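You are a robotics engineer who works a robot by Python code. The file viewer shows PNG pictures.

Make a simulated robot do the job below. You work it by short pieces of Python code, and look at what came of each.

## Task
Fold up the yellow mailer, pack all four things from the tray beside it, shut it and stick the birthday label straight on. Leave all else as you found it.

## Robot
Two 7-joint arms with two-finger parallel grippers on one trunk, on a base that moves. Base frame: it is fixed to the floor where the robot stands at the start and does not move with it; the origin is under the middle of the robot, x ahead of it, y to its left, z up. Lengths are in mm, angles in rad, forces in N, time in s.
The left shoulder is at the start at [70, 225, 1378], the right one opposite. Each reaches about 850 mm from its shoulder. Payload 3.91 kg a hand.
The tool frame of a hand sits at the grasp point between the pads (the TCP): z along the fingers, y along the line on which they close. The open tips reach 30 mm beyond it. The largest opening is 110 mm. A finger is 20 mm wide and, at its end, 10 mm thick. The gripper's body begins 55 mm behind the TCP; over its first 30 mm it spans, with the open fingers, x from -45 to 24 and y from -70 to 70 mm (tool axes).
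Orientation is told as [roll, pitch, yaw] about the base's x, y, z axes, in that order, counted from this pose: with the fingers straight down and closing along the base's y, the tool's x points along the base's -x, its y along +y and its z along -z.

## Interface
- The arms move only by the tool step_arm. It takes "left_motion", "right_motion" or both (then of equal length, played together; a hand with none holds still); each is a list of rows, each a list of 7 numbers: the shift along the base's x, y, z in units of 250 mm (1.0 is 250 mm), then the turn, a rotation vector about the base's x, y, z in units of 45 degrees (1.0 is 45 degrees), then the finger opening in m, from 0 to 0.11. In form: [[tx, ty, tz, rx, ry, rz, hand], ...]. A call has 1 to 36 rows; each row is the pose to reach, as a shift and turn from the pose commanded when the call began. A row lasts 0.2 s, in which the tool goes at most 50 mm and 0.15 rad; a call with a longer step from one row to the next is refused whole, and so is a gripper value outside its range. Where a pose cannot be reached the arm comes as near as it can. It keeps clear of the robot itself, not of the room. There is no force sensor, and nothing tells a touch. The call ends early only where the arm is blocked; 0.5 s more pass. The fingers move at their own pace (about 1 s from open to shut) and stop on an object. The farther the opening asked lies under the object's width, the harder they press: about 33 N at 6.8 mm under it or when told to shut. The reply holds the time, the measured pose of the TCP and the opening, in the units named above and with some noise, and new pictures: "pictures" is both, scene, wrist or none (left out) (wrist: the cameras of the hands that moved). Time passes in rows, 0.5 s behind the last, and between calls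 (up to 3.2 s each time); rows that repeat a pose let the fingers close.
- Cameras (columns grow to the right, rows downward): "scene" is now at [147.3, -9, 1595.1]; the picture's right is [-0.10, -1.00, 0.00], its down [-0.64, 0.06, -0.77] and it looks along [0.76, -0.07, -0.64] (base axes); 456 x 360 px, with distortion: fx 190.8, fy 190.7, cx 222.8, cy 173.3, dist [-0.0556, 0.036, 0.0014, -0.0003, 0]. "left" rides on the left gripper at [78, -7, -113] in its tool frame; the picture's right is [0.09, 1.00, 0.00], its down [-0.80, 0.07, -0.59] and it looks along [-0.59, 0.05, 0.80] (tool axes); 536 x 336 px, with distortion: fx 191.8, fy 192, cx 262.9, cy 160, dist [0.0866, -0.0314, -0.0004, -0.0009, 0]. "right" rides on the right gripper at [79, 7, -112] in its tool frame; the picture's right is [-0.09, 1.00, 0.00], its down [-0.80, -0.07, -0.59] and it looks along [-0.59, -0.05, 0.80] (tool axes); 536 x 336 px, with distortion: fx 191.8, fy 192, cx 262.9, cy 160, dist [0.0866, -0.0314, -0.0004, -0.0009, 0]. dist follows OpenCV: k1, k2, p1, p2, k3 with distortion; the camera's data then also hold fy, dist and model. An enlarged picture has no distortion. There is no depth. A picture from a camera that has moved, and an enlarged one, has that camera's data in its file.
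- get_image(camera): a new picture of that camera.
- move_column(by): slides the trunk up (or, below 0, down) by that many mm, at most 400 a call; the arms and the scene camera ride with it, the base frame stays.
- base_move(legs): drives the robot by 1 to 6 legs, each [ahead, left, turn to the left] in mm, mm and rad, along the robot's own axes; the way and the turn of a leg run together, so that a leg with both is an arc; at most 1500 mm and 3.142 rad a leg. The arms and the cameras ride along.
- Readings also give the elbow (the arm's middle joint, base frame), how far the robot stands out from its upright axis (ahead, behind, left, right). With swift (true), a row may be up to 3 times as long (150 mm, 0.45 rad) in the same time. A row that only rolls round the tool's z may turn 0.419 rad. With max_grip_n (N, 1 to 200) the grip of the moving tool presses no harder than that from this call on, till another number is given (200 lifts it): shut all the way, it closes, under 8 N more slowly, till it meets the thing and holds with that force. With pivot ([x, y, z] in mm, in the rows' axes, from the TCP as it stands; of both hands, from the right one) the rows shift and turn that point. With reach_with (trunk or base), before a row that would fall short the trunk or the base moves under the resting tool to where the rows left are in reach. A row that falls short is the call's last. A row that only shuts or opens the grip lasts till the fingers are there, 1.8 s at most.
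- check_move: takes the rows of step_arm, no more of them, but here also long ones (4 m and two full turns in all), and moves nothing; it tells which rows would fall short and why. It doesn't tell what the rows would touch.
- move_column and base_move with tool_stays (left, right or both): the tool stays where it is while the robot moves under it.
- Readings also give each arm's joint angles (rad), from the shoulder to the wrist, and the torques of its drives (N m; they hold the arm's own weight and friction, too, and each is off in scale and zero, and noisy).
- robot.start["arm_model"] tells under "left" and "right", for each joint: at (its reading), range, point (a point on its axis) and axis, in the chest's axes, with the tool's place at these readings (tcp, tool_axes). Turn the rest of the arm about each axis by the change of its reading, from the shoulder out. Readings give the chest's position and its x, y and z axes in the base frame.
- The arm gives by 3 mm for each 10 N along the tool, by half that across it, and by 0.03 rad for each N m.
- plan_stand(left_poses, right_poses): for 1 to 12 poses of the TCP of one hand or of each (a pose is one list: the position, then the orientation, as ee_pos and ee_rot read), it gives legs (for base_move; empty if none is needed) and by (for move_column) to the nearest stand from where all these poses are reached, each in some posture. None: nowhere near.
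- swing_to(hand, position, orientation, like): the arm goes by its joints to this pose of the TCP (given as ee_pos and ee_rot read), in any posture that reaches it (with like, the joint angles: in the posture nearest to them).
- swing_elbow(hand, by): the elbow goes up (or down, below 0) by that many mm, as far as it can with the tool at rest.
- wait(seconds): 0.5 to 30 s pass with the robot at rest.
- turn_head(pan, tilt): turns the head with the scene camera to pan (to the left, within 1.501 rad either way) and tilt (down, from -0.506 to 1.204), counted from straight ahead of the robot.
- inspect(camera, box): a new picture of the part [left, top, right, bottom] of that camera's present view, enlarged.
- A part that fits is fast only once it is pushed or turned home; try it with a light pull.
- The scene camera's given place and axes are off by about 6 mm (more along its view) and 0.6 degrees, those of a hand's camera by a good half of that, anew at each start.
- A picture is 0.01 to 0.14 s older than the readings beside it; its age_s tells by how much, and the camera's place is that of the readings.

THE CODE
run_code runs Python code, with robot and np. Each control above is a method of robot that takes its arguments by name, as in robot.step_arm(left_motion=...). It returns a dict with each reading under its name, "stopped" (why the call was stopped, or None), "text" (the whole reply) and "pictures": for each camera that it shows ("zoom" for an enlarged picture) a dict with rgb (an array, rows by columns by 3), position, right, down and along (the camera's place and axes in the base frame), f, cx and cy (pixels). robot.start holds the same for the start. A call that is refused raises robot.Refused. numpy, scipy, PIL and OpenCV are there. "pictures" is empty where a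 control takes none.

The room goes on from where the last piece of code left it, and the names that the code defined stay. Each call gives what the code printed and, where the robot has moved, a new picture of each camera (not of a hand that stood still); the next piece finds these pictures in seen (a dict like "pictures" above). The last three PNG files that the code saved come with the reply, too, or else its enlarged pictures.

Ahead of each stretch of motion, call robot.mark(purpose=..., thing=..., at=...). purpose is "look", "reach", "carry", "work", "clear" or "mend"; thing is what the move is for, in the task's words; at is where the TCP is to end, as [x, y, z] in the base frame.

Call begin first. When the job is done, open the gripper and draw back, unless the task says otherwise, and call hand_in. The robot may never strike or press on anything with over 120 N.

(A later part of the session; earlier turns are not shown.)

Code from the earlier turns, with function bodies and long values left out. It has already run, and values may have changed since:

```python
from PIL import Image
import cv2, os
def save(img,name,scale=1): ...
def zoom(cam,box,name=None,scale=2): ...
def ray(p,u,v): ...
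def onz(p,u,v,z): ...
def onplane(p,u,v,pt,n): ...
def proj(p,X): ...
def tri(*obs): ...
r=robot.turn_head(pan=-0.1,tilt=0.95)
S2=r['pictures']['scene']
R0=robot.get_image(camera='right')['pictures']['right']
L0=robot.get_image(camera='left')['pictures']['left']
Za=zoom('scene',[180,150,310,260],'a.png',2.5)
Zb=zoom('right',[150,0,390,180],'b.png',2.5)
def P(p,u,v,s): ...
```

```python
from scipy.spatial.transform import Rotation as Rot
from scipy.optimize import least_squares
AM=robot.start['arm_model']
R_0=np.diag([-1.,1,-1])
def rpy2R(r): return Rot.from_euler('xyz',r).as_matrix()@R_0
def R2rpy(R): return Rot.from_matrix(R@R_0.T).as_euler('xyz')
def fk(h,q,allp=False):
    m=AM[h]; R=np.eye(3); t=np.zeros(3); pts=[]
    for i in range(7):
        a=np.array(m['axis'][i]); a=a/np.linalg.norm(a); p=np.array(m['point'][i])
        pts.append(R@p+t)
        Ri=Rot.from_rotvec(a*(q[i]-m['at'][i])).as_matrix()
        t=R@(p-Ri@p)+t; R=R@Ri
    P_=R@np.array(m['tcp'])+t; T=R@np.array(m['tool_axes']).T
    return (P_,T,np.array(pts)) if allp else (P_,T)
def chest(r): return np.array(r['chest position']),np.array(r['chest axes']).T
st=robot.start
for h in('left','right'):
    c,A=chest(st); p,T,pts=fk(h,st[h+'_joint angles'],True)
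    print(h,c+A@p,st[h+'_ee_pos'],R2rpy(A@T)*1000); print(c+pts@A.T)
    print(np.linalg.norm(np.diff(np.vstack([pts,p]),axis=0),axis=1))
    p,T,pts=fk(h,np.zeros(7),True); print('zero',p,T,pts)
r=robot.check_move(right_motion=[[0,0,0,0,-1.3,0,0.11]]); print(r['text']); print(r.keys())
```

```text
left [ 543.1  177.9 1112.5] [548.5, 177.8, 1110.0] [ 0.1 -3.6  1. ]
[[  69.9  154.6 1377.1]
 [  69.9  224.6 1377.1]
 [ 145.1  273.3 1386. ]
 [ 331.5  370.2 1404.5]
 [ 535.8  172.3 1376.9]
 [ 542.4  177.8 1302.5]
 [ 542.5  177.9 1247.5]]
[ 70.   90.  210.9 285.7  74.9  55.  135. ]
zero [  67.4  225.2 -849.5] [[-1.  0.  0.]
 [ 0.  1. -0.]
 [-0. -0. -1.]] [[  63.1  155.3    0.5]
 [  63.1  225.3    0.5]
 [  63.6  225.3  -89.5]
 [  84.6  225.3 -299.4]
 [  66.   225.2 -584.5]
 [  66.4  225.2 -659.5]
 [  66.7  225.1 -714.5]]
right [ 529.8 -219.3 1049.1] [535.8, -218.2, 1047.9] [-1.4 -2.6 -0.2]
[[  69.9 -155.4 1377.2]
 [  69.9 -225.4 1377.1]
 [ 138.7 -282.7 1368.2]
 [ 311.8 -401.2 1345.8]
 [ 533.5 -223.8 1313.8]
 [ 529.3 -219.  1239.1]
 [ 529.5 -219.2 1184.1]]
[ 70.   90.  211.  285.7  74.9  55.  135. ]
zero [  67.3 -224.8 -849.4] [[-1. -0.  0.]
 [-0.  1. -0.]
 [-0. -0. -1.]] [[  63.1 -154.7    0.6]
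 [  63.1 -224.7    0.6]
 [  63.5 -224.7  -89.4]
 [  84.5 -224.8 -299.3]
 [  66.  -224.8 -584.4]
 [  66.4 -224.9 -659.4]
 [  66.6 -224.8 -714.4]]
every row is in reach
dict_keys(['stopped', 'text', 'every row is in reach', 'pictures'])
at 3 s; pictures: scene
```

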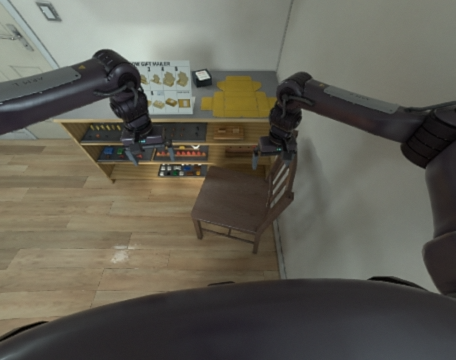

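```python
from scipy.spatial.transform import Slerp
H=('left','right')
def Rz(a): return Rot.from_euler('z',a).as_matrix()
def Ry(a): return Rot.from_euler('y',a).as_matrix()
def Rx(a): return Rot.from_euler('x',a).as_matrix()
def U(v): v=np.array(v,float); return v/np.linalg.norm(v)
def Rzy(z,y):
    z=U(z); y=np.array(y,float); y=U(y-z*(y@z)); return np.stack([np.cross(y,z),y,z],1)
def ik(h,p,R,c,A,q0,elb=None,w=0.02):
    lo,hi=np.array(AM[h]['range']).T
    pc=A.T@(np.array(p)-c); Rc=A.T@R
    def f(q):
        a,T,pts=fk(h,q,True)
        r=[(a-pc),300*Rot.from_matrix(T@Rc.T).as_rotvec(),(q-q0)*0.5]
        if elb is not None: r.append([w*(pts[3]@np.array(elb))+20])
        return np.concatenate(r)
    s=least_squares(f,np.clip(q0,lo+.031,hi-.031),bounds=(lo+.03,hi-.03))
    a,T,pts=fk(h,s.x,True)
    return s.x,np.linalg.norm(a-pc),np.linalg.norm(Rot.from_matrix(T@Rc.T).as_rotvec()),c+pts@A.T
ST=dict(robot.start); CMD={}
def upd(r):
    for k,v in r.items():
        if k not in('pictures',): ST[k]=v
    return r
def sync(h=None):
    for k in ([h] if h else H):
        o=CMD[k][2] if k in CMD else 0.11
        CMD[k]=[np.array(ST[k+'_ee_pos'],float),rpy2R(ST[k+'_ee_rot']),o]
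sync()
def show(r=None):
    if r is not None and r.get('stopped'): print('STOPPED',r['stopped'])
    for h in H:
        p=np.array(ST[h+'_ee_pos']); R=rpy2R(ST[h+'_ee_rot'])
        print(h,p,'rot',ST[h+'_ee_rot'],'open',ST[h+'_opening'],'err',p-CMD[h][0],'%.3f'%np.linalg.norm(Rot.from_matrix(R@CMD[h][1].T).as_rotvec()),'elbow',ST[h+'_elbow'])
        print('   q',ST[h+'_joint angles'],'tau',ST[h+'_joint torques'])
    print('t',ST['t'],'base',ST['robot x, y, heading'],'out',ST['stands out'],'chest',ST['chest position'])
def plan(wps,v=40,w=0.13,ease=True):
    # wps: dict hand-> list of (pos,R,open); same number of segments for both hands; returns per-row poses
    n=len(next(iter(wps.values()))); K={}
    for h,L in wps.items():
        k=[list(CMD[h])]
        for a in L:
            a=list(a)+[None]*(3-len(a))
            k.append([np.array(a[0],float) if a[0] is not None else k[-1][0],a[1] if a[1] is not None else k[-1][1],a[2] if a[2] is not None else k[-1][2]])
        K[h]=k
    vs=v if np.ndim(v) else [v]*n
    d=[]
    for i in range(n):
        d.append(max(max(np.linalg.norm(k[i+1][0]-k[i][0])/vs[i],np.linalg.norm(Rot.from_matrix(k[i+1][1]@k[i][1].T).as_rotvec())/w,1e-3) for k in K.values()))
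    out={h:[] for h in K}
    for i in range(n):
        m=max(1,int(np.ceil(d[i]-1e-6)))
        for j in range(1,m+1):
            s=j/m
            for h,k in K.items():
                rv=Rot.from_matrix(k[i+1][1]@k[i][1].T).as_rotvec()
                out[h].append([k[i][0]+(k[i+1][0]-k[i][0])*s,Rot.from_rotvec(rv*s).as_matrix()@k[i][1],k[i+1][2]])
    return out
def torows(h,L):
    p0,R0_,_=CMD[h]
    return [[*map(float,(p-p0)/250),*map(float,Rot.from_matrix(R@R0_.T).as_rotvec()/(np.pi/4)),float(o)] for p,R,o in L]
def play(out,pictures='none',**kw):
    n=len(next(iter(out.values()))); r=None
    for a in range(0,n,36):
        args={h+'_motion':torows(h,L[a:a+36]) for h,L in out.items()}
        r=upd(robot.step_arm(**args,pictures=pictures,**kw))
        for h,L in out.items(): CMD[h]=list(L[a:a+36][-1])
        if r.get('stopped'):
            print('STOPPED:',r['stopped']); 
            for h in out: sync(h)
            break
    return r
def go(left=None,right=None,v=40,w=0.13,hold=0,**kw):
    wps={h:L for h,L in (('left',left),('right',right)) if L is not None}
    out=plan(wps,v,w)
    for h in out: out[h]+= [out[h][-1]]*hold
    return play(out,**kw)
def chk(left=None,right=None,v=45,w=0.14):
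    wps={h:L for h,L in (('left',left),('right',right)) if L is not None}
    out=plan(wps,v,w); n=len(next(iter(out.values())))
    idx=np.unique(np.linspace(0,n-1,min(n,36)).round().astype(int))
    r=robot.check_move(**{h+'_motion':torows(h,[L[i] for i in idx]) for h,L in out.items()}); print(n,'rows:',r['text']); return r
def base(legs,**kw):
    r=upd(robot.base_move(legs=legs,**kw)); sync(); return r
def column(by,**kw):
    r=upd(robot.move_column(by=by,**kw)); sync(); return r
def leg_to(x,y,th,cur=None):
    # arc leg reaching (x,y,th)
    x0,y0,t0=cur if cur is not None else ST['robot x, y, heading']
    d=Rz(-t0)[:2,:2]@np.array([x-x0,y-y0]); a=th-t0
    if abs(a)>1e-6:
        V=np.array([[np.sin(a)/a,-(1-np.cos(a))/a],[(1-np.cos(a))/a,np.sin(a)/a]]); d=np.linalg.solve(V,d)
    return [float(d[0]),float(d[1]),float(a)]
def cpose(x,y,th,z): return np.array([x+7*np.cos(th),y+7*np.sin(th),z]),Rz(th)
ce=U([0.33,0.944,0]); cw=U([0.944,-0.33,0])
pit=np.radians(22)
Rch=Rzy(cw*np.cos(pit)+np.array([0,0,-np.sin(pit)]),ce)
print(R2rpy(Rch)*1000)
GL=np.array([617,131,330.]); GR=np.array([477,-268,330.])
for z in (977,880,800):
  c,A=cpose(40,90,-0.15,z)
  for h,g in (('left',GL),('right',GR)):
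    for back in (0,90):
        q,e,er,pts=ik(h,g-cw*back,Rch,c,A,np.array([0.3,0.3,-0.3,1.2,0,0,0.]))
        print(z,h,back,np.round(q,2).tolist(),'%.1f %.3f'%(e,er),pts[3])
```

```text
[    0.  -1186.8  -336.3]
977 left 0 [0.44, -0.09, -0.16, 0.12, 0.0, 0.61, -0.01] 1.6 0.002 [282.4 251.  716.1]
977 left 90 [-0.05, 0.03, -0.27, 0.8, 0.08, 0.43, 0.08] 0.0 0.000 [150.2 304.4 676.9]
977 right 0 [-0.03, 0.04, -0.03, 0.77, 0.2, 0.42, 0.2] 0.0 0.000 [  87.2 -156.2  677.4]
977 right 90 [-0.29, 0.02, -0.05, 1.0, 0.24, 0.45, 0.21] 0.0 0.000 [   9.3 -138.9  684.4]
880 left 0 [-0.0, 0.07, -0.31, 1.12, 0.1, 0.08, 0.11] 0.0 0.000 [163.8 312.6 580.7]
880 left 90 [-0.28, 0.15, -0.33, 1.38, 0.14, 0.1, 0.12] 0.0 0.000 [ 87.8 349.8 588.8]
880 right 0 [-0.29, 0.11, -0.09, 1.36, 0.25, 0.08, 0.22] 0.0 0.000 [   8.  -165.3  588.5]
880 right 90 [-0.54, 0.1, -0.11, 1.53, 0.3, 0.16, 0.21] 0.0 0.000 [ -61.2 -150.3  613. ]
800 left 0 [-0.1, 0.14, -0.33, 1.47, 0.11, -0.17, 0.13] 0.0 0.000 [138.4 337.5 501.9]
800 left 90 [-0.37, 0.23, -0.33, 1.71, 0.16, -0.12, 0.13] 0.0 0.000 [ 64.4 375.6 519.7]
800 right 0 [-0.4, 0.15, -0.08, 1.69, 0.25, -0.14, 0.19] 0.0 0.000 [ -25.9 -172.4  519.2]
800 right 90 [-0.67, 0.14, -0.11, 1.86, 0.31, -0.03, 0.17] 0.0 0.000 [ -96.5 -157.7  554.6]
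at 3 s; pictures: none, as the robot has not moved
```

```python
robot.mark(purpose='reach',thing='chair that blocks the counter',at=[392,-238,330])
r=base([leg_to(40,90,-0.15)]); show(r)
S3=r['pictures']['scene']
pl=GL-cw*90+[0,0,497]; pr=GR-cw*90+[0,0,497]
Rm=Rot.from_rotvec(0.45*Rot.from_matrix(Rch@CMD['right'][1].T).as_rotvec()).as_matrix()@CMD['right'][1]
WL=[([545,190,1040],Rm,0.11),(pl,Rch,0.1)]
WR=[([400,-205,1010],Rm,0.11),(pr,Rch,0.1)]
chk(left=WL,right=WR)
```

```text
left [ 612.3  182.6 1109.9] rot [-0.001, 0.002, -0.155] open 110.1 err [0. 0. 0.] 0.000 elbow [427.2, 404.7, 1402.4]
   q [1.688, 0.571, -1.756, 1.426, -1.463, 0.113, 2.424] tau [17.52, -0.65, 9.84, 1.35, -0.02, -0.22, 0.13]
right [ 538.5 -206.4 1047.5] rot [-0.001, 0.003, -0.156] open 109.9 err [0. 0. 0.] 0.000 elbow [288.0, -351.3, 1345.7]
   q [1.445, 0.689, -1.583, 1.431, -1.464, -0.086, 2.307] tau [19.86, 2.18, 7.25, 0.2, -0.08, 0.11, -0.09]
t 5.1 base [44.7, 89.0, -0.16] out [602.0, 265.0, 446.0, 467.0] chest [50.1, 93.0, 1376.9]
9 rows: every row is in reach
at 5 s; pictures: scene, right, left
```

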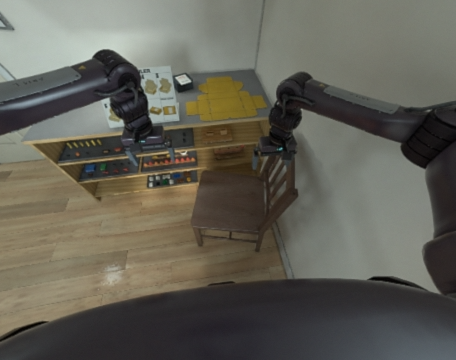

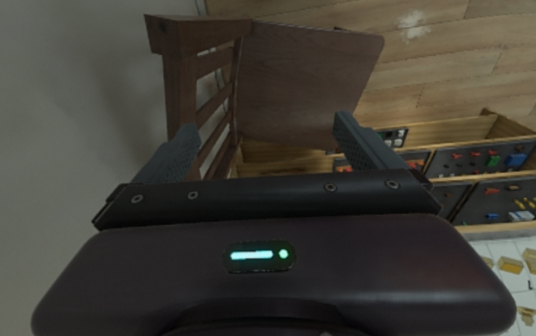

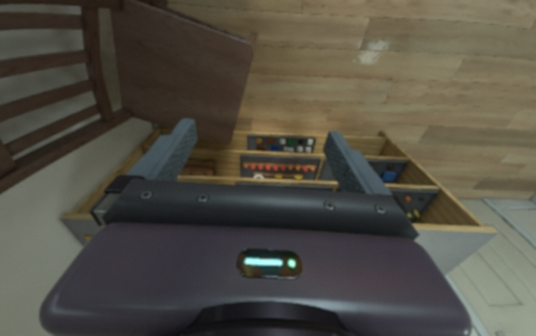

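```python
def sim(left=None,right=None,v=40,w=0.13,cz=None,every=1):
    wps={h:L for h,L in (('left',left),('right',right)) if L is not None}
    out=plan(wps,v,w); c,A=chest(ST)
    if cz is not None: c=np.array([c[0],c[1],cz])
    for h,L in out.items():
        q=np.array(ST[h+'_joint angles'])
        for i,(p,R,o) in enumerate(L):
            q,e,er,pts=ik(h,p,R,c,A,q)
            if i%every==0 or i==len(L)-1: print(h,i,p,np.round(q,2).tolist(),'%.1f %.3f'%(e,er),'elb',pts[3],'wr',pts[4])
sim(left=WL,right=WR,every=2)
Zm=zoom('scene',[165,60,275,130],'a.png',2.5)
```

```text
left 0 [ 598.8  184.1 1095.9] [1.66, 0.65, -1.75, 1.58, -1.37, -0.01, 2.49] 0.0 0.000 elb [ 420.4  430.8 1394.9] wr [ 572.6  191.6 1359.4]
left 2 [ 571.9  187.  1068. ] [1.6, 0.81, -1.79, 1.87, -1.18, -0.3, 2.55] 0.0 0.000 elb [ 397.3  473.1 1377.7] wr [ 512.3  217.6 1321.8]
left 4 [ 545.  190. 1040.] [1.51, 0.94, -1.88, 2.07, -0.91, -0.63, 2.45] 0.0 0.000 elb [ 371.9  505.  1358.4] wr [ 457.8  246.4 1272.3]
left 6 [540.7 180.2 969. ] [1.39, 0.9, -2.2, 2.01, -0.13, -0.87, 1.99] 0.0 0.000 elb [ 373.4  498.5 1329.8] wr [ 415.5  274.4 1157.7]
left 8 [536.4 170.5 898. ] [1.24, 0.62, -2.53, 1.73, 0.68, -0.91, 1.67] 0.0 0.000 elb [ 402.   432.6 1279. ] wr [ 372.3  286.2 1035.4]
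left 10 [532.  160.7 827. ] [0.88, 0.4, -2.54, 1.23, 1.08, -0.83, 1.53] 0.0 0.000 elb [ 367.   378.  1184.4] wr [339.3 286.8 915. ]
right 0 [ 510.8 -206.1 1040. ] [1.41, 0.81, -1.58, 1.64, -1.38, -0.2, 2.4] 0.0 0.000 elb [ 261.7 -373.6 1341. ] wr [ 493.6 -211.  1303.2]
right 2 [ 455.4 -205.6 1025. ] [1.32, 1.03, -1.62, 2.01, -1.21, -0.51, 2.52] 0.0 0.000 elb [ 203.6 -408.3 1334.3] wr [ 401.5 -210.3 1277.4]
right 4 [ 400. -205. 1010.] [1.2, 1.23, -1.75, 2.27, -0.87, -0.88, 2.4] 0.0 0.000 elb [ 143.3 -428.6 1331.7] wr [ 310.5 -217.  1237.5]
right 6 [ 397.3 -216.1  949. ] [1.14, 1.18, -2.23, 2.15, 0.38, -1.01, 1.58] 0.0 0.000 elb [ 147.  -424.  1312.2] wr [ 230.8 -231.1 1118.8]
right 8 [ 394.7 -227.2  888. ] [0.92, 0.87, -2.41, 1.8, 1.14, -0.95, 1.29] 0.0 0.000 elb [ 194.5 -381.1 1243.2] wr [ 185.  -220.6 1007. ]
right 10 [ 392.  -238.3  827. ] [0.65, 0.62, -2.38, 1.31, 1.42, -0.91, 1.33] 0.0 0.000 elb [ 191.1 -321.6 1167.4] wr [ 161.7 -218.9  902.4]
at 5 s; pictures: a.png
```

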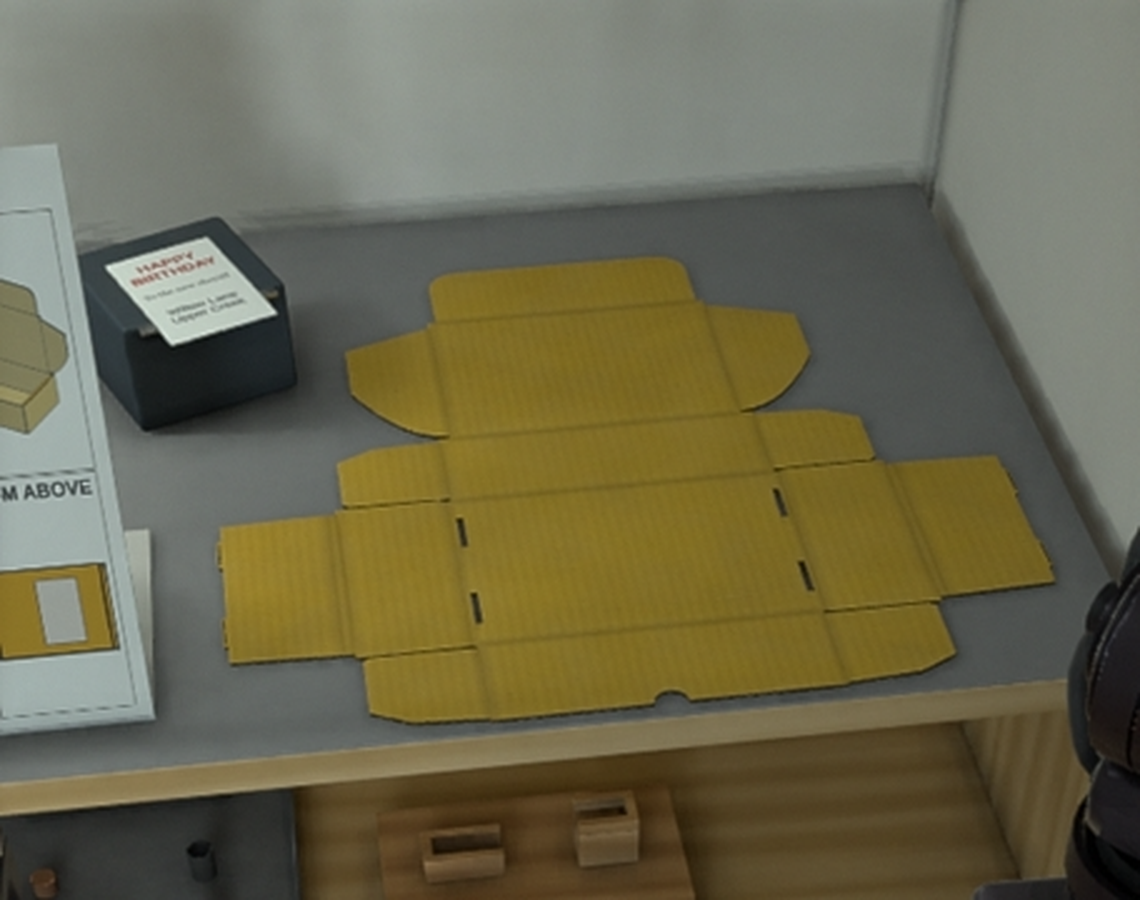

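```python
def simj(h,q1,n=10):
    c,A=chest(ST); q0=np.array(ST[h+'_joint angles'])
    for s in np.linspace(0,1,n+1):
        p,T,pts=fk(h,q0+(q1-q0)*s,True); p=c+A@p; pts=c+pts@A.T; T=A@T
        print('%.1f'%s,p,'s=%.0f e=%.0f'%(p@cw,p@ce),'z',np.round(T[:,2],2).tolist(),'elb',pts[3],'wr',pts[4])
c,A=chest(ST)
qn={}
for h,g in (('left',pl),('right',pr)):
    qn[h]=ik(h,g,Rch,c,A,np.array([-0.2,0.25,-0.4,1.4,0,0,0.]))[0]; print(h,np.round(qn[h],2).tolist()); simj(h,qn[h])
print('post',np.array([447,-270,0])@cw,np.array([447,-270,0])@ce)
```

```text
left [-0.29, 0.13, -0.31, 1.39, 0.13, 0.1, 0.1]
0.0 [ 607.1  185.6 1111.3] s=512 e=376 z [0.0, -0.0, -1.0] elb [ 428.7  408.9 1403.5] wr [ 599.6  181.5 1375.8]
0.1 [ 582.2  100.3 1069.4] s=517 e=287 z [-0.06, -0.24, -0.97] elb [ 433.4  395.9 1354. ] wr [ 590.6  158.8 1327.3]
0.2 [ 552.9   22.3 1045.9] s=515 e=203 z [-0.12, -0.47, -0.88] elb [ 428.1  384.7 1303. ] wr [ 577.5  142.1 1280.5]
0.3 [ 528.7  -42.8 1039. ] s=513 e=134 z [-0.15, -0.67, -0.73] elb [ 412.5  375.2 1252.8] wr [ 561.3  131.9 1235.1]
0.4 [ 517.5  -89.7 1042.2] s=518 e=86 z [-0.11, -0.83, -0.54] elb [ 386.8  367.5 1205.5] wr [ 542.2  128.2 1190.3]
0.5 [ 522.4 -114.  1045.6] s=531 e=65 z [-0.01, -0.94, -0.35] elb [ 351.7  361.5 1163.2] wr [ 519.8  131.1 1145.4]
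0.6 [ 541.  -112.3 1038.4] s=548 e=73 z [0.17, -0.96, -0.21] elb [ 308.4  357.  1128. ] wr [ 492.9  140.6 1099.9]
0.7 [ 564.5  -82.8 1012.4] s=560 e=108 z [0.39, -0.91, -0.13] elb [ 258.3  353.8 1101.4] wr [ 459.6  156.6 1054.1]
0.8 [580.1 -25.5 964.5] s=556 e=167 z [0.61, -0.78, -0.14] elb [ 203.3  351.6 1084.9] wr [ 418.   178.8 1009.2]
0.9 [573.2  57.2 898.9] s=522 e=243 z [0.79, -0.57, -0.23] elb [ 145.4  350.  1079.4] wr [366.1 206.9 967.7]
1.0 [532.1 160.7 827. ] s=449 e=327 z [0.88, -0.31, -0.37] elb [  87.   348.7 1085.4] wr [302.9 240.  932.9]
right [-0.53, 0.1, -0.1, 1.53, 0.29, 0.16, 0.21]
0.0 [ 532.9 -203.9 1049.9] s=570 e=-17 z [0.0, -0.0, -1.0] elb [ 289.5 -349.8 1346.5] wr [ 535.8 -208.6 1314.6]
0.1 [ 537.7 -108.2 1013.2] s=543 e=75 z [0.04, 0.26, -0.97] elb [ 291.1 -335.4 1299.2] wr [ 528.7 -179.9 1268. ]
0.2 [537.1 -20.7 997.2] s=514 e=158 z [0.09, 0.5, -0.86] elb [ 282.2 -319.3 1251.4] wr [ 515.3 -156.3 1223.8]
0.3 [538.6  48.3 998.5] s=493 e=223 z [0.16, 0.7, -0.69] elb [ 263.  -301.5 1205.6] wr [ 496.5 -138.6 1181.6]
0.4 [ 546.8   90.2 1008.4] s=486 e=266 z [0.28, 0.82, -0.5] elb [ 233.8 -282.  1164.2] wr [ 472.7 -126.9 1140.9]
0.5 [ 561.4   99.9 1015.5] s=497 e=280 z [0.44, 0.84, -0.31] elb [ 195.8 -261.1 1129.5] wr [ 443.3 -121.3 1100.9]
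0.6 [ 575.9   76.1 1008.5] s=519 e=262 z [0.63, 0.75, -0.18] elb [ 150.4 -239.1 1103.5] wr [ 407.3 -121.2 1061.5]
0.7 [578.5  22.  981.2] s=539 e=212 z [0.81, 0.56, -0.13] elb [  99.7 -216.3 1087.7] wr [ 362.9 -125.9 1023. ]
0.8 [555.4 -55.2 934.3] s=543 e=131 z [0.94, 0.3, -0.17] elb [  45.9 -193.  1083.3] wr [ 308.5 -134.1  987.4]
0.9 [ 495.  -145.6  877.4] s=515 e=26 z [0.96, 0.0, -0.26] elb [  -8.4 -169.7 1090.9] wr [ 242.9 -144.8  957.4]
1.0 [ 392.1 -238.3  827. ] s=449 e=-96 z [0.88, -0.31, -0.37] elb [ -60.7 -146.7 1110.5] wr [ 166.1 -156.7  937. ]
post 511.05880102437163 -107.36806739218028
at 5 s; pictures: none, as the robot has not moved
```

```python
WL=[([590,175,900],Rch,0.1)]; WR=[([520,-110,900],Rch,0.1)]
sim(left=WL,right=WR,every=3)
r=go(left=WL,right=WR); show(r)
```

```text
left 0 [ 610.1  181.8 1088.9] [1.65, 0.63, -1.76, 1.53, -1.34, -0.02, 2.46] 0.0 0.000 elb [ 423.1  425.  1392. ] wr [ 581.3  190.5 1352.1]
left 3 [ 603.4  179.6 1025.9] [1.51, 0.81, -1.86, 1.81, -0.91, -0.47, 2.39] 0.0 0.000 elb [ 397.1  472.1 1356.6] wr [ 517.5  229.7 1265.1]
left 6 [596.7 177.3 963. ] [1.37, 0.84, -2.19, 1.84, -0.02, -0.78, 1.92] 0.0 0.000 elb [ 384.1  483.4 1323.6] wr [ 450.7  275.6 1139.1]
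left 9 [590. 175. 900.] [1.12, 0.57, -2.49, 1.48, 0.94, -0.78, 1.53] 0.0 0.000 elb [ 394.3  419.7 1248.3] wr [393.9 299.5 989.1]
right 0 [ 536.6 -196.8 1032.8] [1.4, 0.73, -1.59, 1.53, -1.36, -0.21, 2.37] 0.0 0.000 elb [ 280.3 -357.1 1337.6] wr [ 516.2 -201.4 1295.7]
right 3 [ 531.1 -167.8  988.5] [1.28, 0.79, -1.69, 1.78, -1.01, -0.67, 2.46] 0.0 0.000 elb [ 258.2 -369.5 1310.1] wr [ 447.2 -171.9 1227.1]
right 6 [ 525.5 -138.9  944.2] [1.3, 0.68, -2.11, 1.81, -0.32, -1.09, 2.33] 0.0 0.000 elb [ 279.8 -347.7 1301. ] wr [ 383.6 -143.3 1130.5]
right 9 [ 520. -110.  900.] [1.3, 0.21, -2.54, 1.55, -0.23, -1.44, 2.81] 0.0 0.000 elb [ 346.4 -232.7 1281.1] wr [ 361.9  -80.  1040.1]
left [588.6 174.6 901.1] rot [-0.005, -1.184, -0.326] open 100.2 err [-1.4 -0.4  1.1] 0.007 elbow [366.0, 444.3, 1231.5]
   q [0.977, 0.663, -2.276, 1.497, 0.927, -0.679, 1.367] tau [11.84, 1.88, 6.56, 4.05, 1.62, -0.02, 0.08]
right [ 518.9 -109.2  898.6] rot [-0.006, -1.19, -0.328] open 100.0 err [-1.1  0.8 -1.4] 0.005 elbow [336.2, -247.5, 1273.2]
   q [1.264, 0.243, -2.576, 1.564, 0.216, -1.456, 2.41] tau [15.5, -0.2, 3.76, 0.68, 0.83, -0.47, -0.06]
t 8.2 base [44.6, 88.9, -0.16] out [568.0, 265.0, 480.0, 360.0] chest [49.1, 90.2, 1378.7]
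at 8 s; pictures: scene, right, left
```

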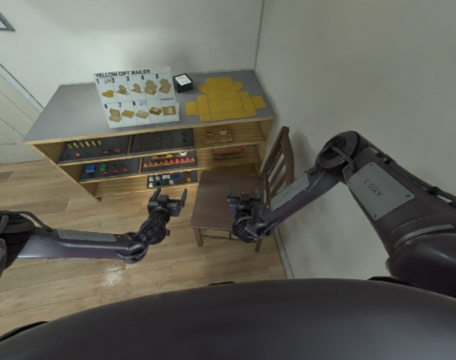

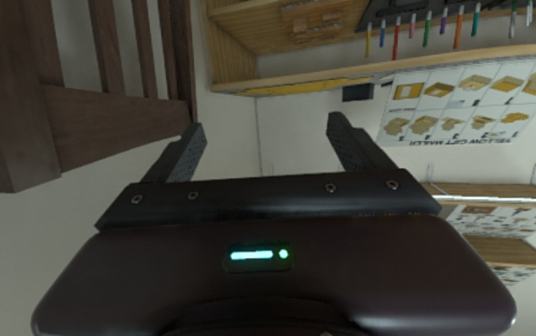

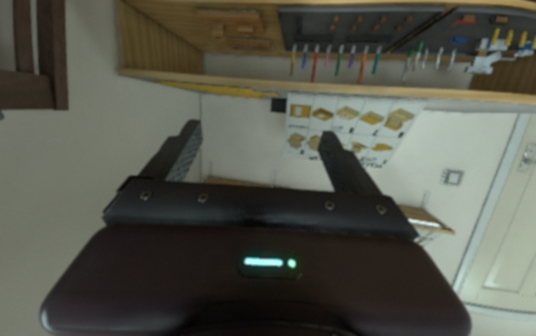

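```python
Zs=zoom('scene',[90,62,186,134],'a.png',2.5)
Z1=zoom('scene',[92,70,140,130],'b.png',2.5)
Z2=zoom('scene',[130,66,186,126],'c.png',2.5)
```

```text
at 8 s; pictures: a.png, b.png, c.png
```

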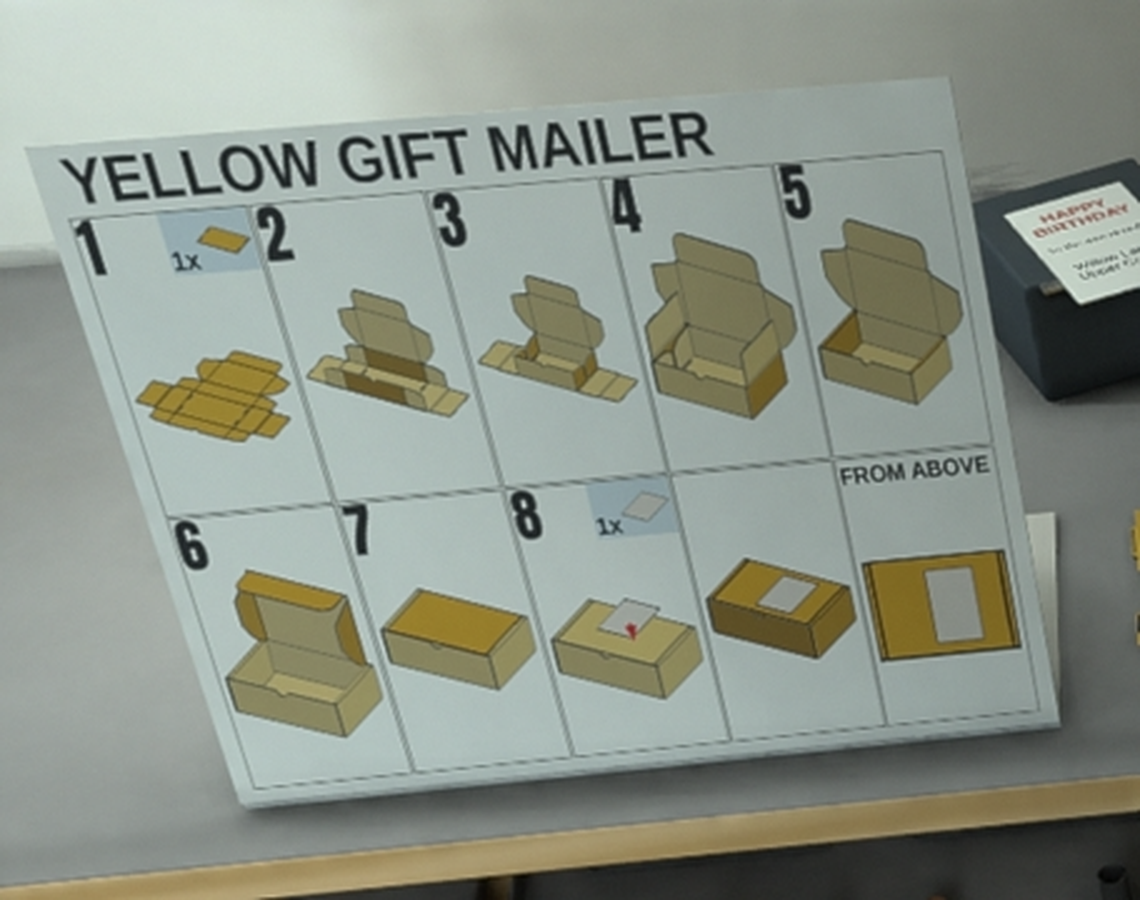

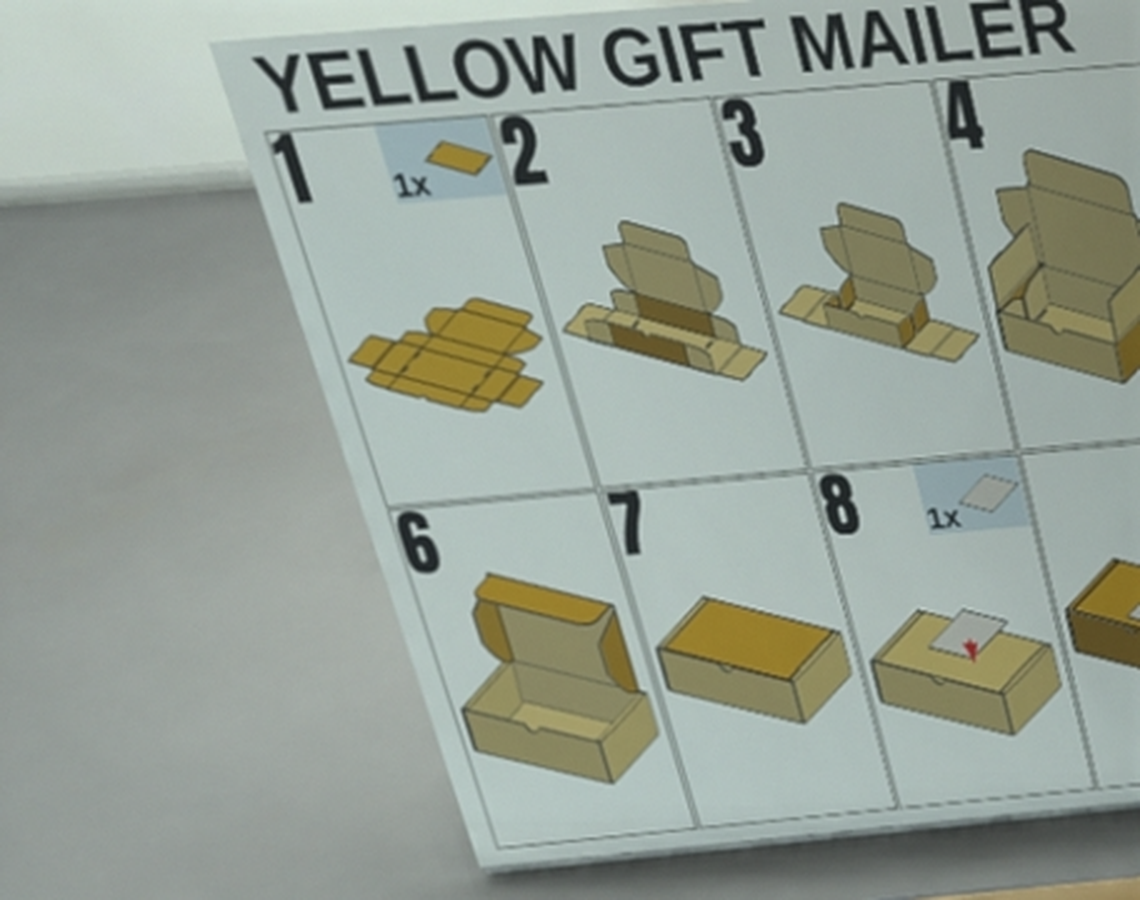

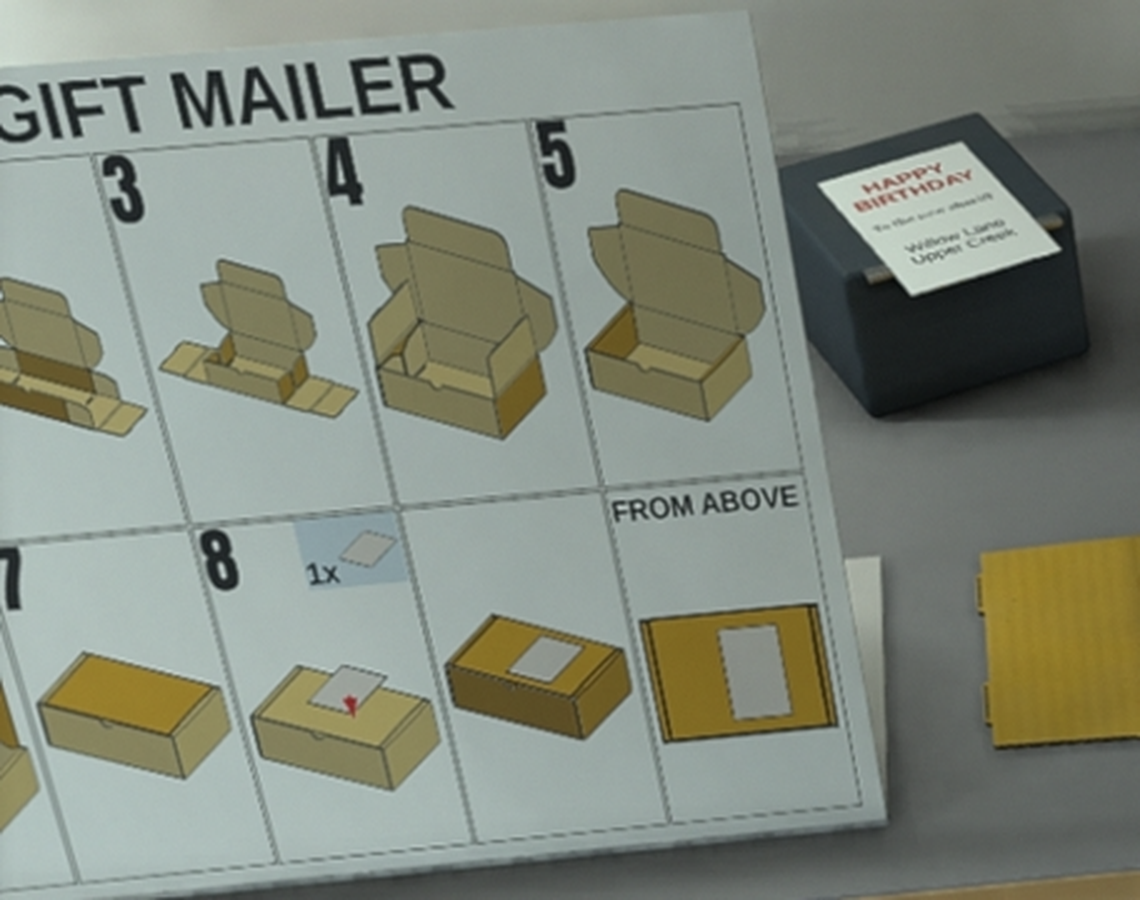

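```python
up=np.array([0,0,497.])
WL=[(GL-cw*90+up,),(GL-cw*90+up,),(GL+up,)]; WR=[([420,-150,850],),(GR-cw*90+up,),(GR+up,)]
sim(left=WL,right=WR,every=1)
chk(left=WL,right=WR)
```

```text
left 0 [570.7 170.2 875.7] [0.91, 0.6, -2.28, 1.41, 0.97, -0.67, 1.38] 0.0 0.000 elb [ 362.1  428.3 1210.8] wr [365.1 290.7 960.4]
left 1 [551.4 165.5 851.3] [0.83, 0.54, -2.3, 1.32, 1.02, -0.68, 1.37] 0.0 0.000 elb [ 353.2  414.5 1191. ] wr [345.9 286.1 935.9]
left 2 [532.  160.7 827. ] [0.75, 0.48, -2.3, 1.23, 1.06, -0.68, 1.38] 0.0 0.000 elb [ 341.3  400.1 1171.4] wr [326.8 281.4 911.9]
left 3 [532.  160.7 827. ] [0.75, 0.48, -2.3, 1.23, 1.06, -0.68, 1.38] 0.0 0.000 elb [ 341.3  400.1 1171.4] wr [326.8 281.4 911.9]
left 4 [532.  160.7 827. ] [0.75, 0.48, -2.3, 1.23, 1.06, -0.68, 1.38] 0.0 0.000 elb [ 341.3  400.1 1171.4] wr [326.8 281.4 911.9]
left 5 [532.  160.7 827. ] [0.75, 0.48, -2.3, 1.23, 1.06, -0.68, 1.38] 0.0 0.000 elb [ 341.3  400.1 1171.4] wr [326.8 281.4 911.9]
left 6 [560.4 150.8 827. ] [0.78, 0.46, -2.26, 1.17, 0.96, -0.66, 1.45] 0.0 0.000 elb [ 347.2  392.3 1173.5] wr [355.1 270.7 915.1]
left 7 [588.7 140.9 827. ] [0.79, 0.43, -2.22, 1.1, 0.87, -0.63, 1.51] 0.0 0.000 elb [ 352.2  382.4 1174.3] wr [382.8 259.5 918.2]
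left 8 [617. 131. 827.] [0.8, 0.39, -2.18, 1.01, 0.78, -0.59, 1.56] 0.0 0.000 elb [ 356.1  369.9 1173.8] wr [410.  247.7 921.2]
right 0 [ 486.7 -123.3  883.3] [1.24, 0.2, -2.54, 1.56, -0.38, -1.5, 2.97] 4.2 0.025 elb [ 340.1 -232.5 1267.1] wr [ 339.9  -76.4 1027.8]
right 1 [ 453.3 -136.7  866.7] [1.17, 0.23, -2.54, 1.57, -0.37, -1.56, 2.97] 10.0 0.058 elb [ 330.2 -238.5 1250.5] wr [ 315.1  -80.4 1013. ]
right 2 [ 420. -150.  850.] [1.11, 0.25, -2.54, 1.58, -0.37, -1.62, 2.97] 16.0 0.094 elb [ 319.1 -242.9 1233.5] wr [290.6 -83.7 997.9]
right 3 [ 410.7 -179.4  842.3] [1.09, 0.29, -2.54, 1.57, -0.37, -1.62, 2.97] 23.4 0.139 elb [ 312.8 -254.2 1231.5] wr [287.5 -98.5 993.3]
right 4 [ 401.4 -208.9  834.7] [1.08, 0.33, -2.54, 1.56, -0.37, -1.61, 2.97] 30.6 0.185 elb [ 306.2 -264.4 1229.2] wr [ 284.7 -113.3  987.6]
right 5 [ 392.  -238.3  827. ] [1.06, 0.36, -2.54, 1.54, -0.36, -1.6, 2.97] 37.5 0.230 elb [ 299.2 -273.4 1226.3] wr [ 282.2 -128.2  980.8]
right 6 [ 420.4 -248.2  827. ] [1.09, 0.35, -2.54, 1.49, -0.36, -1.52, 2.97] 37.0 0.234 elb [ 304.6 -272.4 1233.5] wr [ 305.5 -135.5  982.7]
right 7 [ 448.7 -258.1  827. ] [1.12, 0.34, -2.54, 1.43, -0.36, -1.45, 2.97] 36.6 0.238 elb [ 309.3 -270.2 1239.2] wr [ 328.6 -142.5  984.3]
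right 8 [ 477. -268.  827.] [0.9, 0.56, -2.54, 1.22, 1.01, -1.0, 1.79] 0.0 0.000 elb [ 244.2 -319.5 1204.3] wr [ 259.8 -257.5  925.8]
8 rows: right hand would fall short: row 2, 3, 4, 5, 6, 7, 8 (row 2: joint 3, 7 at its end (1 is at the shoulder); short by 41.0 mm and 0.017 rad; another posture of the arm reaches the last pose; with reach_with the robot looks for a place from which the rows are in reach)
at 8 s; pictures: scene
```

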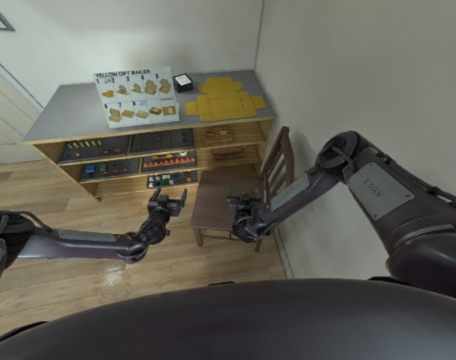

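```python
r=upd(robot.swing_elbow(hand='right',by=-160)); show(r)
sim(right=WR,every=2)
chk(left=WL,right=WR)
```

```text
left [589.  174.8 901. ] rot [-0.005, -1.184, -0.329] open 100.2 err [-1.  -0.2  1. ] 0.004 elbow [366.0, 444.3, 1231.5]
   q [0.977, 0.663, -2.276, 1.497, 0.927, -0.679, 1.367] tau [11.41, 1.6, 6.5, 3.94, 1.63, 0.02, 0.08]
right [ 519.  -109.1  898.5] rot [-0.006, -1.19, -0.328] open 100.0 err [-1.   0.9 -1.5] 0.005 elbow [336.2, -247.5, 1273.2]
   q [1.264, 0.243, -2.576, 1.564, 0.216, -1.456, 2.41] tau [15.69, 0.85, 3.51, 0.53, 0.85, -0.55, -0.1]
t 8.7 base [44.6, 88.9, -0.16] out [568.0, 265.0, 480.0, 360.0] chest [49.2, 90.2, 1378.7]
right 0 [ 486.7 -123.3  883.3] [1.24, 0.2, -2.54, 1.56, -0.38, -1.5, 2.97] 4.2 0.025 elb [ 340.2 -232.5 1267. ] wr [ 340.   -76.4 1027.7]
right 2 [ 420. -150.  850.] [1.11, 0.25, -2.54, 1.58, -0.37, -1.62, 2.97] 16.0 0.094 elb [ 319.2 -242.9 1233.4] wr [290.6 -83.7 997.9]
right 4 [ 401.4 -208.9  834.7] [1.08, 0.33, -2.54, 1.56, -0.37, -1.61, 2.97] 30.6 0.185 elb [ 306.3 -264.4 1229.1] wr [ 284.8 -113.3  987.6]
right 6 [ 420.4 -248.2  827. ] [1.09, 0.35, -2.54, 1.49, -0.36, -1.52, 2.97] 37.0 0.234 elb [ 304.7 -272.4 1233.5] wr [ 305.5 -135.5  982.7]
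right 8 [ 477. -268.  827.] [0.9, 0.56, -2.54, 1.22, 1.01, -1.0, 1.79] 0.0 0.000 elb [ 244.3 -319.5 1204.3] wr [ 259.9 -257.5  925.8]
8 rows: right hand would fall short: row 2, 3, 4, 5, 6, 7, 8 (row 2: joint 3, 7 at its end (1 is at the shoulder); short by 41.0 mm and 0.017 rad; another posture of the arm reaches the last pose; with reach_with the robot looks for a place from which the rows are in reach)
at 9 s; pictures: scene
```

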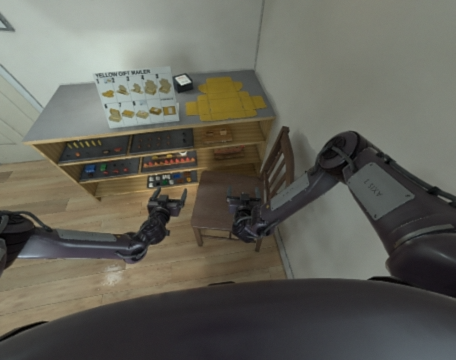

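```python
print(r['text'][:300])
c,A=chest(ST)
for q0 in ([-0.2,0.25,-0.4,1.4,0,0,0.],[0.2,0.7,-1.2,1.5,1.0,-0.3,0.6],[0.5,0.7,-1.8,1.4,1.3,-0.5,1.]):
    q=ik('right',GR-cw*100+up,Rch,c,A,np.array(q0))[0]; print(np.round(q,2).tolist()); simj('right',q,6)
```

```text
t: 8.7
left_ee_pos: [589.0, 174.8, 901.0]
left_ee_rot: [-0.005, -1.184, -0.329]
left_opening: 100.2
left_joint angles: [0.977, 0.663, -2.276, 1.497, 0.927, -0.679, 1.367]
left_joint torques: [11.41, 1.6, 6.5, 3.94, 1.63, 0.02, 0.08]
left_elbow: [366.0, 444.3, 1231.5]
right_ee_pos: [519.0, -109.1, 89
[-0.56, 0.1, -0.11, 1.54, 0.29, 0.18, 0.2]
0.0 [ 515.3 -109.2  903.1] s=522 e=67 z [0.88, -0.31, -0.37] elb [ 338.5 -245.7 1274.7] wr [ 343.9 -102.1 1027.7]
0.2 [457.3  71.1 869.1] s=408 e=218 z [0.74, 0.02, -0.67] elb [ 302.6 -227.  1200.4] wr [ 307.5    0.2 1027.2]
0.3 [442.7 191.8 906.8] s=355 e=327 z [0.64, 0.34, -0.69] elb [ 247.6 -208.  1141.1] wr [ 296.5   57.5 1047.3]
0.5 [480.9 213.  950.7] s=384 e=360 z [0.68, 0.48, -0.55] elb [ 178.2 -189.8 1100.4] wr [ 304.6   62.3 1054.6]
0.7 [526.  127.2 944.2] s=455 e=294 z [0.82, 0.38, -0.42] elb [  98.9 -173.3 1081. ] wr [ 304.    18.9 1029.6]
0.8 [507.2 -38.6 884.2] s=491 e=131 z [0.92, 0.08, -0.38] elb [  15.  -158.8 1085.3] wr [261.1 -59.2 979.7]
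1.0 [ 382.6 -235.   827. ] s=439 e=-96 z [0.88, -0.31, -0.37] elb [ -66.9 -146.2 1114.9] wr [ 157.3 -153.5  938. ]
[-0.07, 0.69, -1.21, 1.41, 1.1, -0.28, 0.89]
0.0 [ 515.3 -109.2  903.1] s=522 e=67 z [0.88, -0.31, -0.37] elb [ 338.5 -245.7 1274.7] wr [ 343.9 -102.1 1027.7]
0.2 [475.2 -45.9 852.9] s=464 e=113 z [0.79, -0.18, -0.59] elb [ 303.8 -258.7 1221.1] wr [ 310.5  -74.4 1002.8]
0.3 [453.2  -8.4 830.5] s=431 e=142 z [0.73, -0.05, -0.68] elb [ 258.8 -270.4 1177.7] wr [282.  -62.4 983.3]
0.5 [446.1 -10.4 821.2] s=425 e=137 z [0.74, 0.01, -0.67] elb [ 206.2 -281.4 1146.7] wr [255.2 -66.9 964.4]
0.7 [440.6 -55.4 815.6] s=434 e=93 z [0.8, -0.02, -0.61] elb [ 149.6 -292.  1129.3] wr [225.3 -87.5 944.7]
0.8 [ 421.8 -135.7  814.7] s=443 e=11 z [0.85, -0.15, -0.51] elb [  92.4 -302.7 1125.8] wr [ 188.5 -122.2  926.2]
1.0 [ 382.6 -235.   827. ] s=439 e=-96 z [0.88, -0.31, -0.37] elb [  38.2 -313.7 1135.6] wr [ 143.4 -168.5  913.2]
[0.31, 0.72, -1.83, 1.35, 1.31, -0.59, 1.11]
0.0 [ 515.3 -109.2  903.1] s=522 e=67 z [0.88, -0.31, -0.37] elb [ 338.5 -245.7 1274.7] wr [ 343.9 -102.1 1027.7]
0.2 [487.3 -87.7 860. ] s=489 e=78 z [0.82, -0.25, -0.52] elb [ 311.4 -262.9 1236.1] wr [ 317.  -100.7 1000.9]
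0.3 [466.2 -78.9 832.5] s=466 e=79 z [0.78, -0.18, -0.6] elb [ 278.2 -278.8 1203.4] wr [ 288.7 -105.8  976.3]
0.5 [450.3 -89.  816.6] s=454 e=65 z [0.78, -0.15, -0.61] elb [ 240.2 -293.7 1178. ] wr [ 257.9 -117.6  953.6]
0.7 [ 434.6 -120.6  810. ] s=450 e=30 z [0.81, -0.16, -0.57] elb [ 199.  -307.6 1160.5] wr [ 223.6 -136.   933.3]
0.8 [ 413.4 -171.5  812.7] s=447 e=-25 z [0.84, -0.22, -0.49] elb [ 156.7 -320.7 1151.3] wr [ 185.3 -160.5  916.5]
1.0 [ 382.6 -235.   827. ] s=439 e=-96 z [0.88, -0.31, -0.37] elb [ 114.9 -333.1 1150.6] wr [ 142.9 -190.6  904.6]
at 9 s; pictures: none, as the robot has not moved
```

```python
robot.mark(purpose='reach',thing='chair that blocks the counter',at=[383,-235,330])
r=upd(robot.swing_to(hand='right',position=list(GR-cw*100+up),orientation=list(R2rpy(Rch)),like=[0.31, 0.72, -1.83, 1.35, 1.31, -0.59, 1.11])); sync('right'); CMD['right'][2]=0.1; show(r)
r=go(left=[(GL-cw*100+up,Rch)]); show(r)
```

```text
left [588.9 174.1 901. ] rot [-0.004, -1.184, -0.33] open 100.2 err [-1.1 -0.9  1. ] 0.004 elbow [370.4, 443.8, 1229.8]
   q [0.981, 0.667, -2.274, 1.501, 0.922, -0.679, 1.368] tau [11.69, 2.03, 6.6, 4.09, 1.67, 0.02, 0.07]
right [ 382.1 -235.8  827.7] rot [0.002, -1.186, -0.337] open 100.0 err [0. 0. 0.] 0.000 elbow [103.7, -333.6, 1150.4]
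   q [0.251, 0.735, -1.738, 1.377, 1.29, -0.536, 1.072] tau [6.09, 6.17, 1.08, 3.41, 1.83, 0.73, -0.03]
t 11.3 base [44.6, 88.9, -0.16] out [568.0, 265.0, 479.0, 484.0] chest [46.6, 89.8, 1376.9]
left [522.3 163.5 828.3] rot [-0.003, -1.185, -0.331] open 100.2 err [-0.3 -0.5  1.3] 0.003 elbow [314.1, 420.4, 1160.7]
   q [0.637, 0.552, -2.114, 1.274, 1.066, -0.569, 1.234] tau [8.96, 1.93, 5.24, 4.87, 1.61, 0.1, 0.04]
right [ 381.8 -235.6  827.4] rot [0.006, -1.183, -0.341] open 100.0 err [-0.3  0.2 -0.3] 0.003 elbow [102.1, -330.0, 1149.3]
   q [0.251, 0.731, -1.738, 1.372, 1.288, -0.536, 1.075] tau [6.4, 6.43, 1.57, 3.4, 1.68, 0.66, -0.1]
t 13.1 base [44.6, 88.9, -0.16] out [504.0, 265.0, 447.0, 483.0] chest [45.5, 89.1, 1377.3]
at 13 s; pictures: scene, right, left
```

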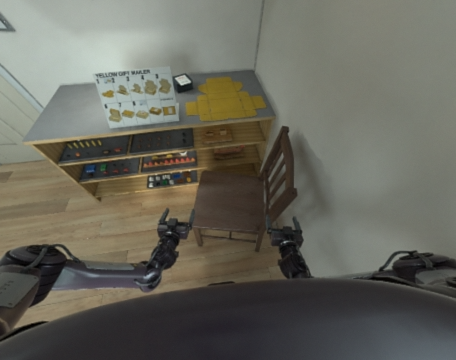

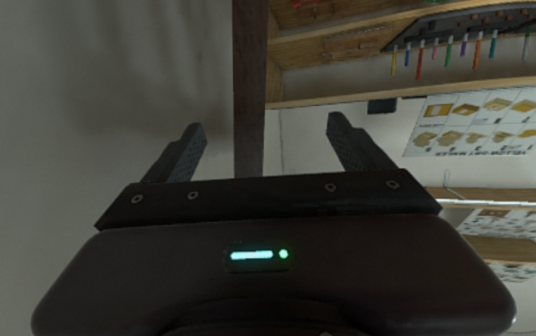

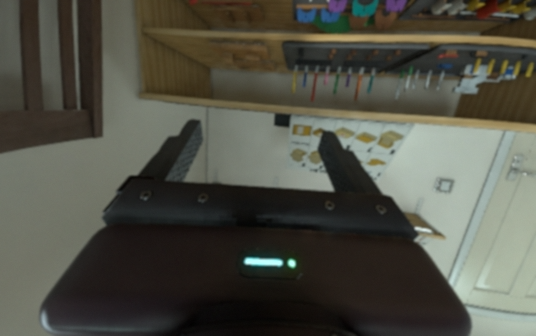

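```python
Sref=robot.get_image(camera='scene')['pictures']['scene']
Zref=zoom('scene',[180,120,310,260])
r=column(-400); r=column(-97); show(r)
S4=robot.get_image(camera='scene')['pictures']['scene']; save(S4['rgb'],'a.png',2.5)
```

```text
left [523.1 164.  332.4] rot [-0.003, -1.185, -0.331] open 100.2 err [0. 0. 0.] 0.000 elbow [317.3, 420.4, 660.5]
   q [0.642, 0.553, -2.117, 1.279, 1.065, -0.571, 1.236] tau [8.44, 1.18, 5.68, 4.3, 1.51, 0.24, 0.13]
right [ 381.4 -235.7  330.9] rot [0.006, -1.183, -0.341] open 100.0 err [0. 0. 0.] 0.000 elbow [102.8, -333.0, 651.4]
   q [0.255, 0.733, -1.744, 1.374, 1.288, -0.539, 1.075] tau [5.76, 5.31, 1.62, 3.12, 1.61, 0.8, -0.05]
t 20.3 base [44.6, 88.9, -0.16] out [504.0, 265.0, 448.0, 483.0] chest [42.9, 91.4, 881.5]
at 20 s; pictures: scene, right, left, a.png
```

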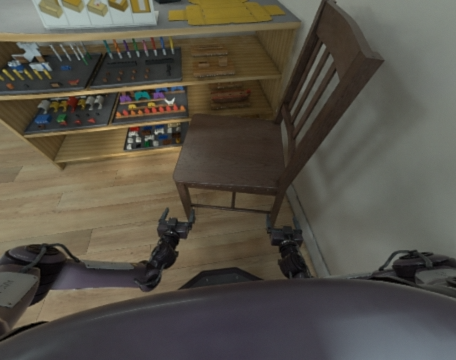

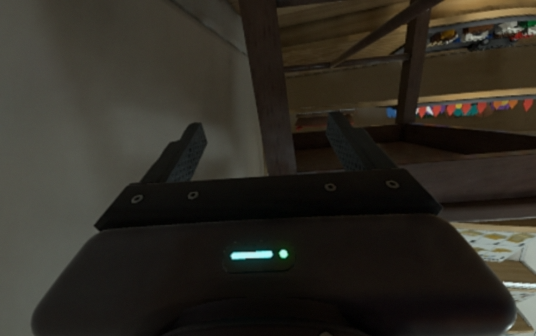

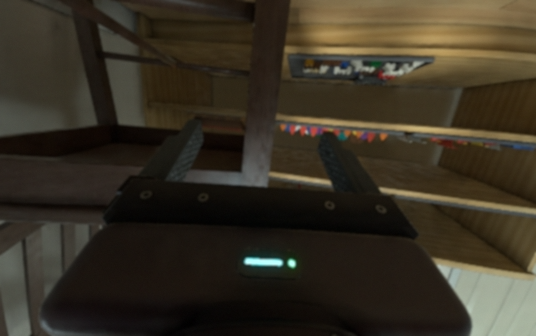

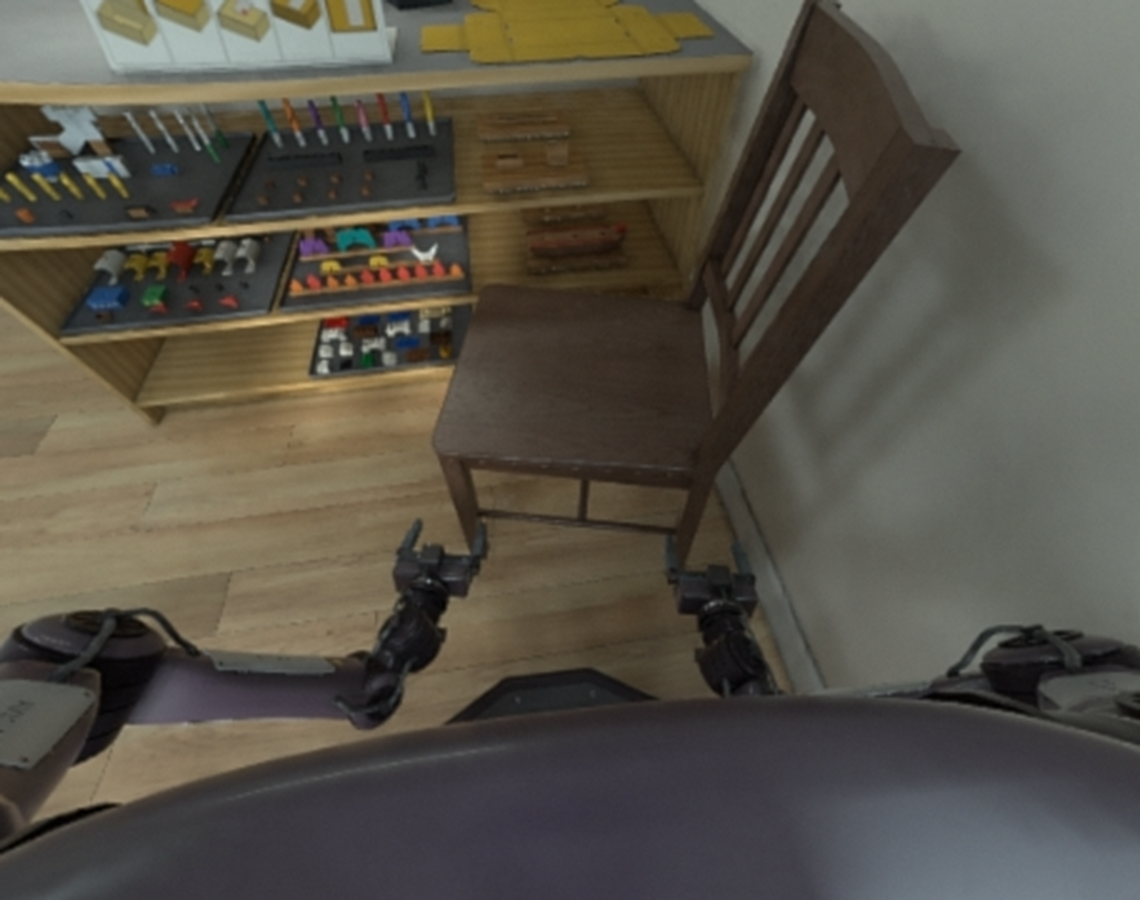

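```python
S4=seen['scene']; R4=seen['right']; L4=seen['left']
Z4=zoom('scene',[165,160,305,240],'a.png',2.5)
def drawpts(p,pts,name,scale=2.5,lines=None):
    im=cv2.resize(np.ascontiguousarray(p['rgb']).astype(np.uint8),None,fx=scale,fy=scale,interpolation=cv2.INTER_CUBIC)
    if pts is not None and len(pts):
        for u,v in proj(p,pts): cv2.circle(im,(int(round((u+.5)*scale-.5)),int(round((v+.5)*scale-.5))),3,(255,0,0),-1)
    for ln in lines or []:
        ln=np.array(ln,float); q=np.vstack([np.linspace(a,b,8) for a,b in zip(ln[:-1],ln[1:])])
        uv=(proj(p,q)+.5)*scale-.5
        cv2.polylines(im,[np.round(uv*16).astype(np.int32)],False,(255,0,0),1,cv2.LINE_AA,4)
    Image.fromarray(im).save(name)
drawpts(R4,[GR-cw*16+ce*k+[0,0,z] for k in(-16,16) for z in(-40,0,40)],'b.png',2)
drawpts(L4,[GL-cw*16+ce*k+[0,0,z] for k in(-16,16) for z in(-40,0,40)],'c.png',2)
drawpts(Z4,[g-cw*16+ce*k+[0,0,z] for g in(GL,GR) for k in(-16,16) for z in(-330,-40,0,40)],'a.png')
```

```text
at 20 s; pictures: b.png, c.png, a.png
```

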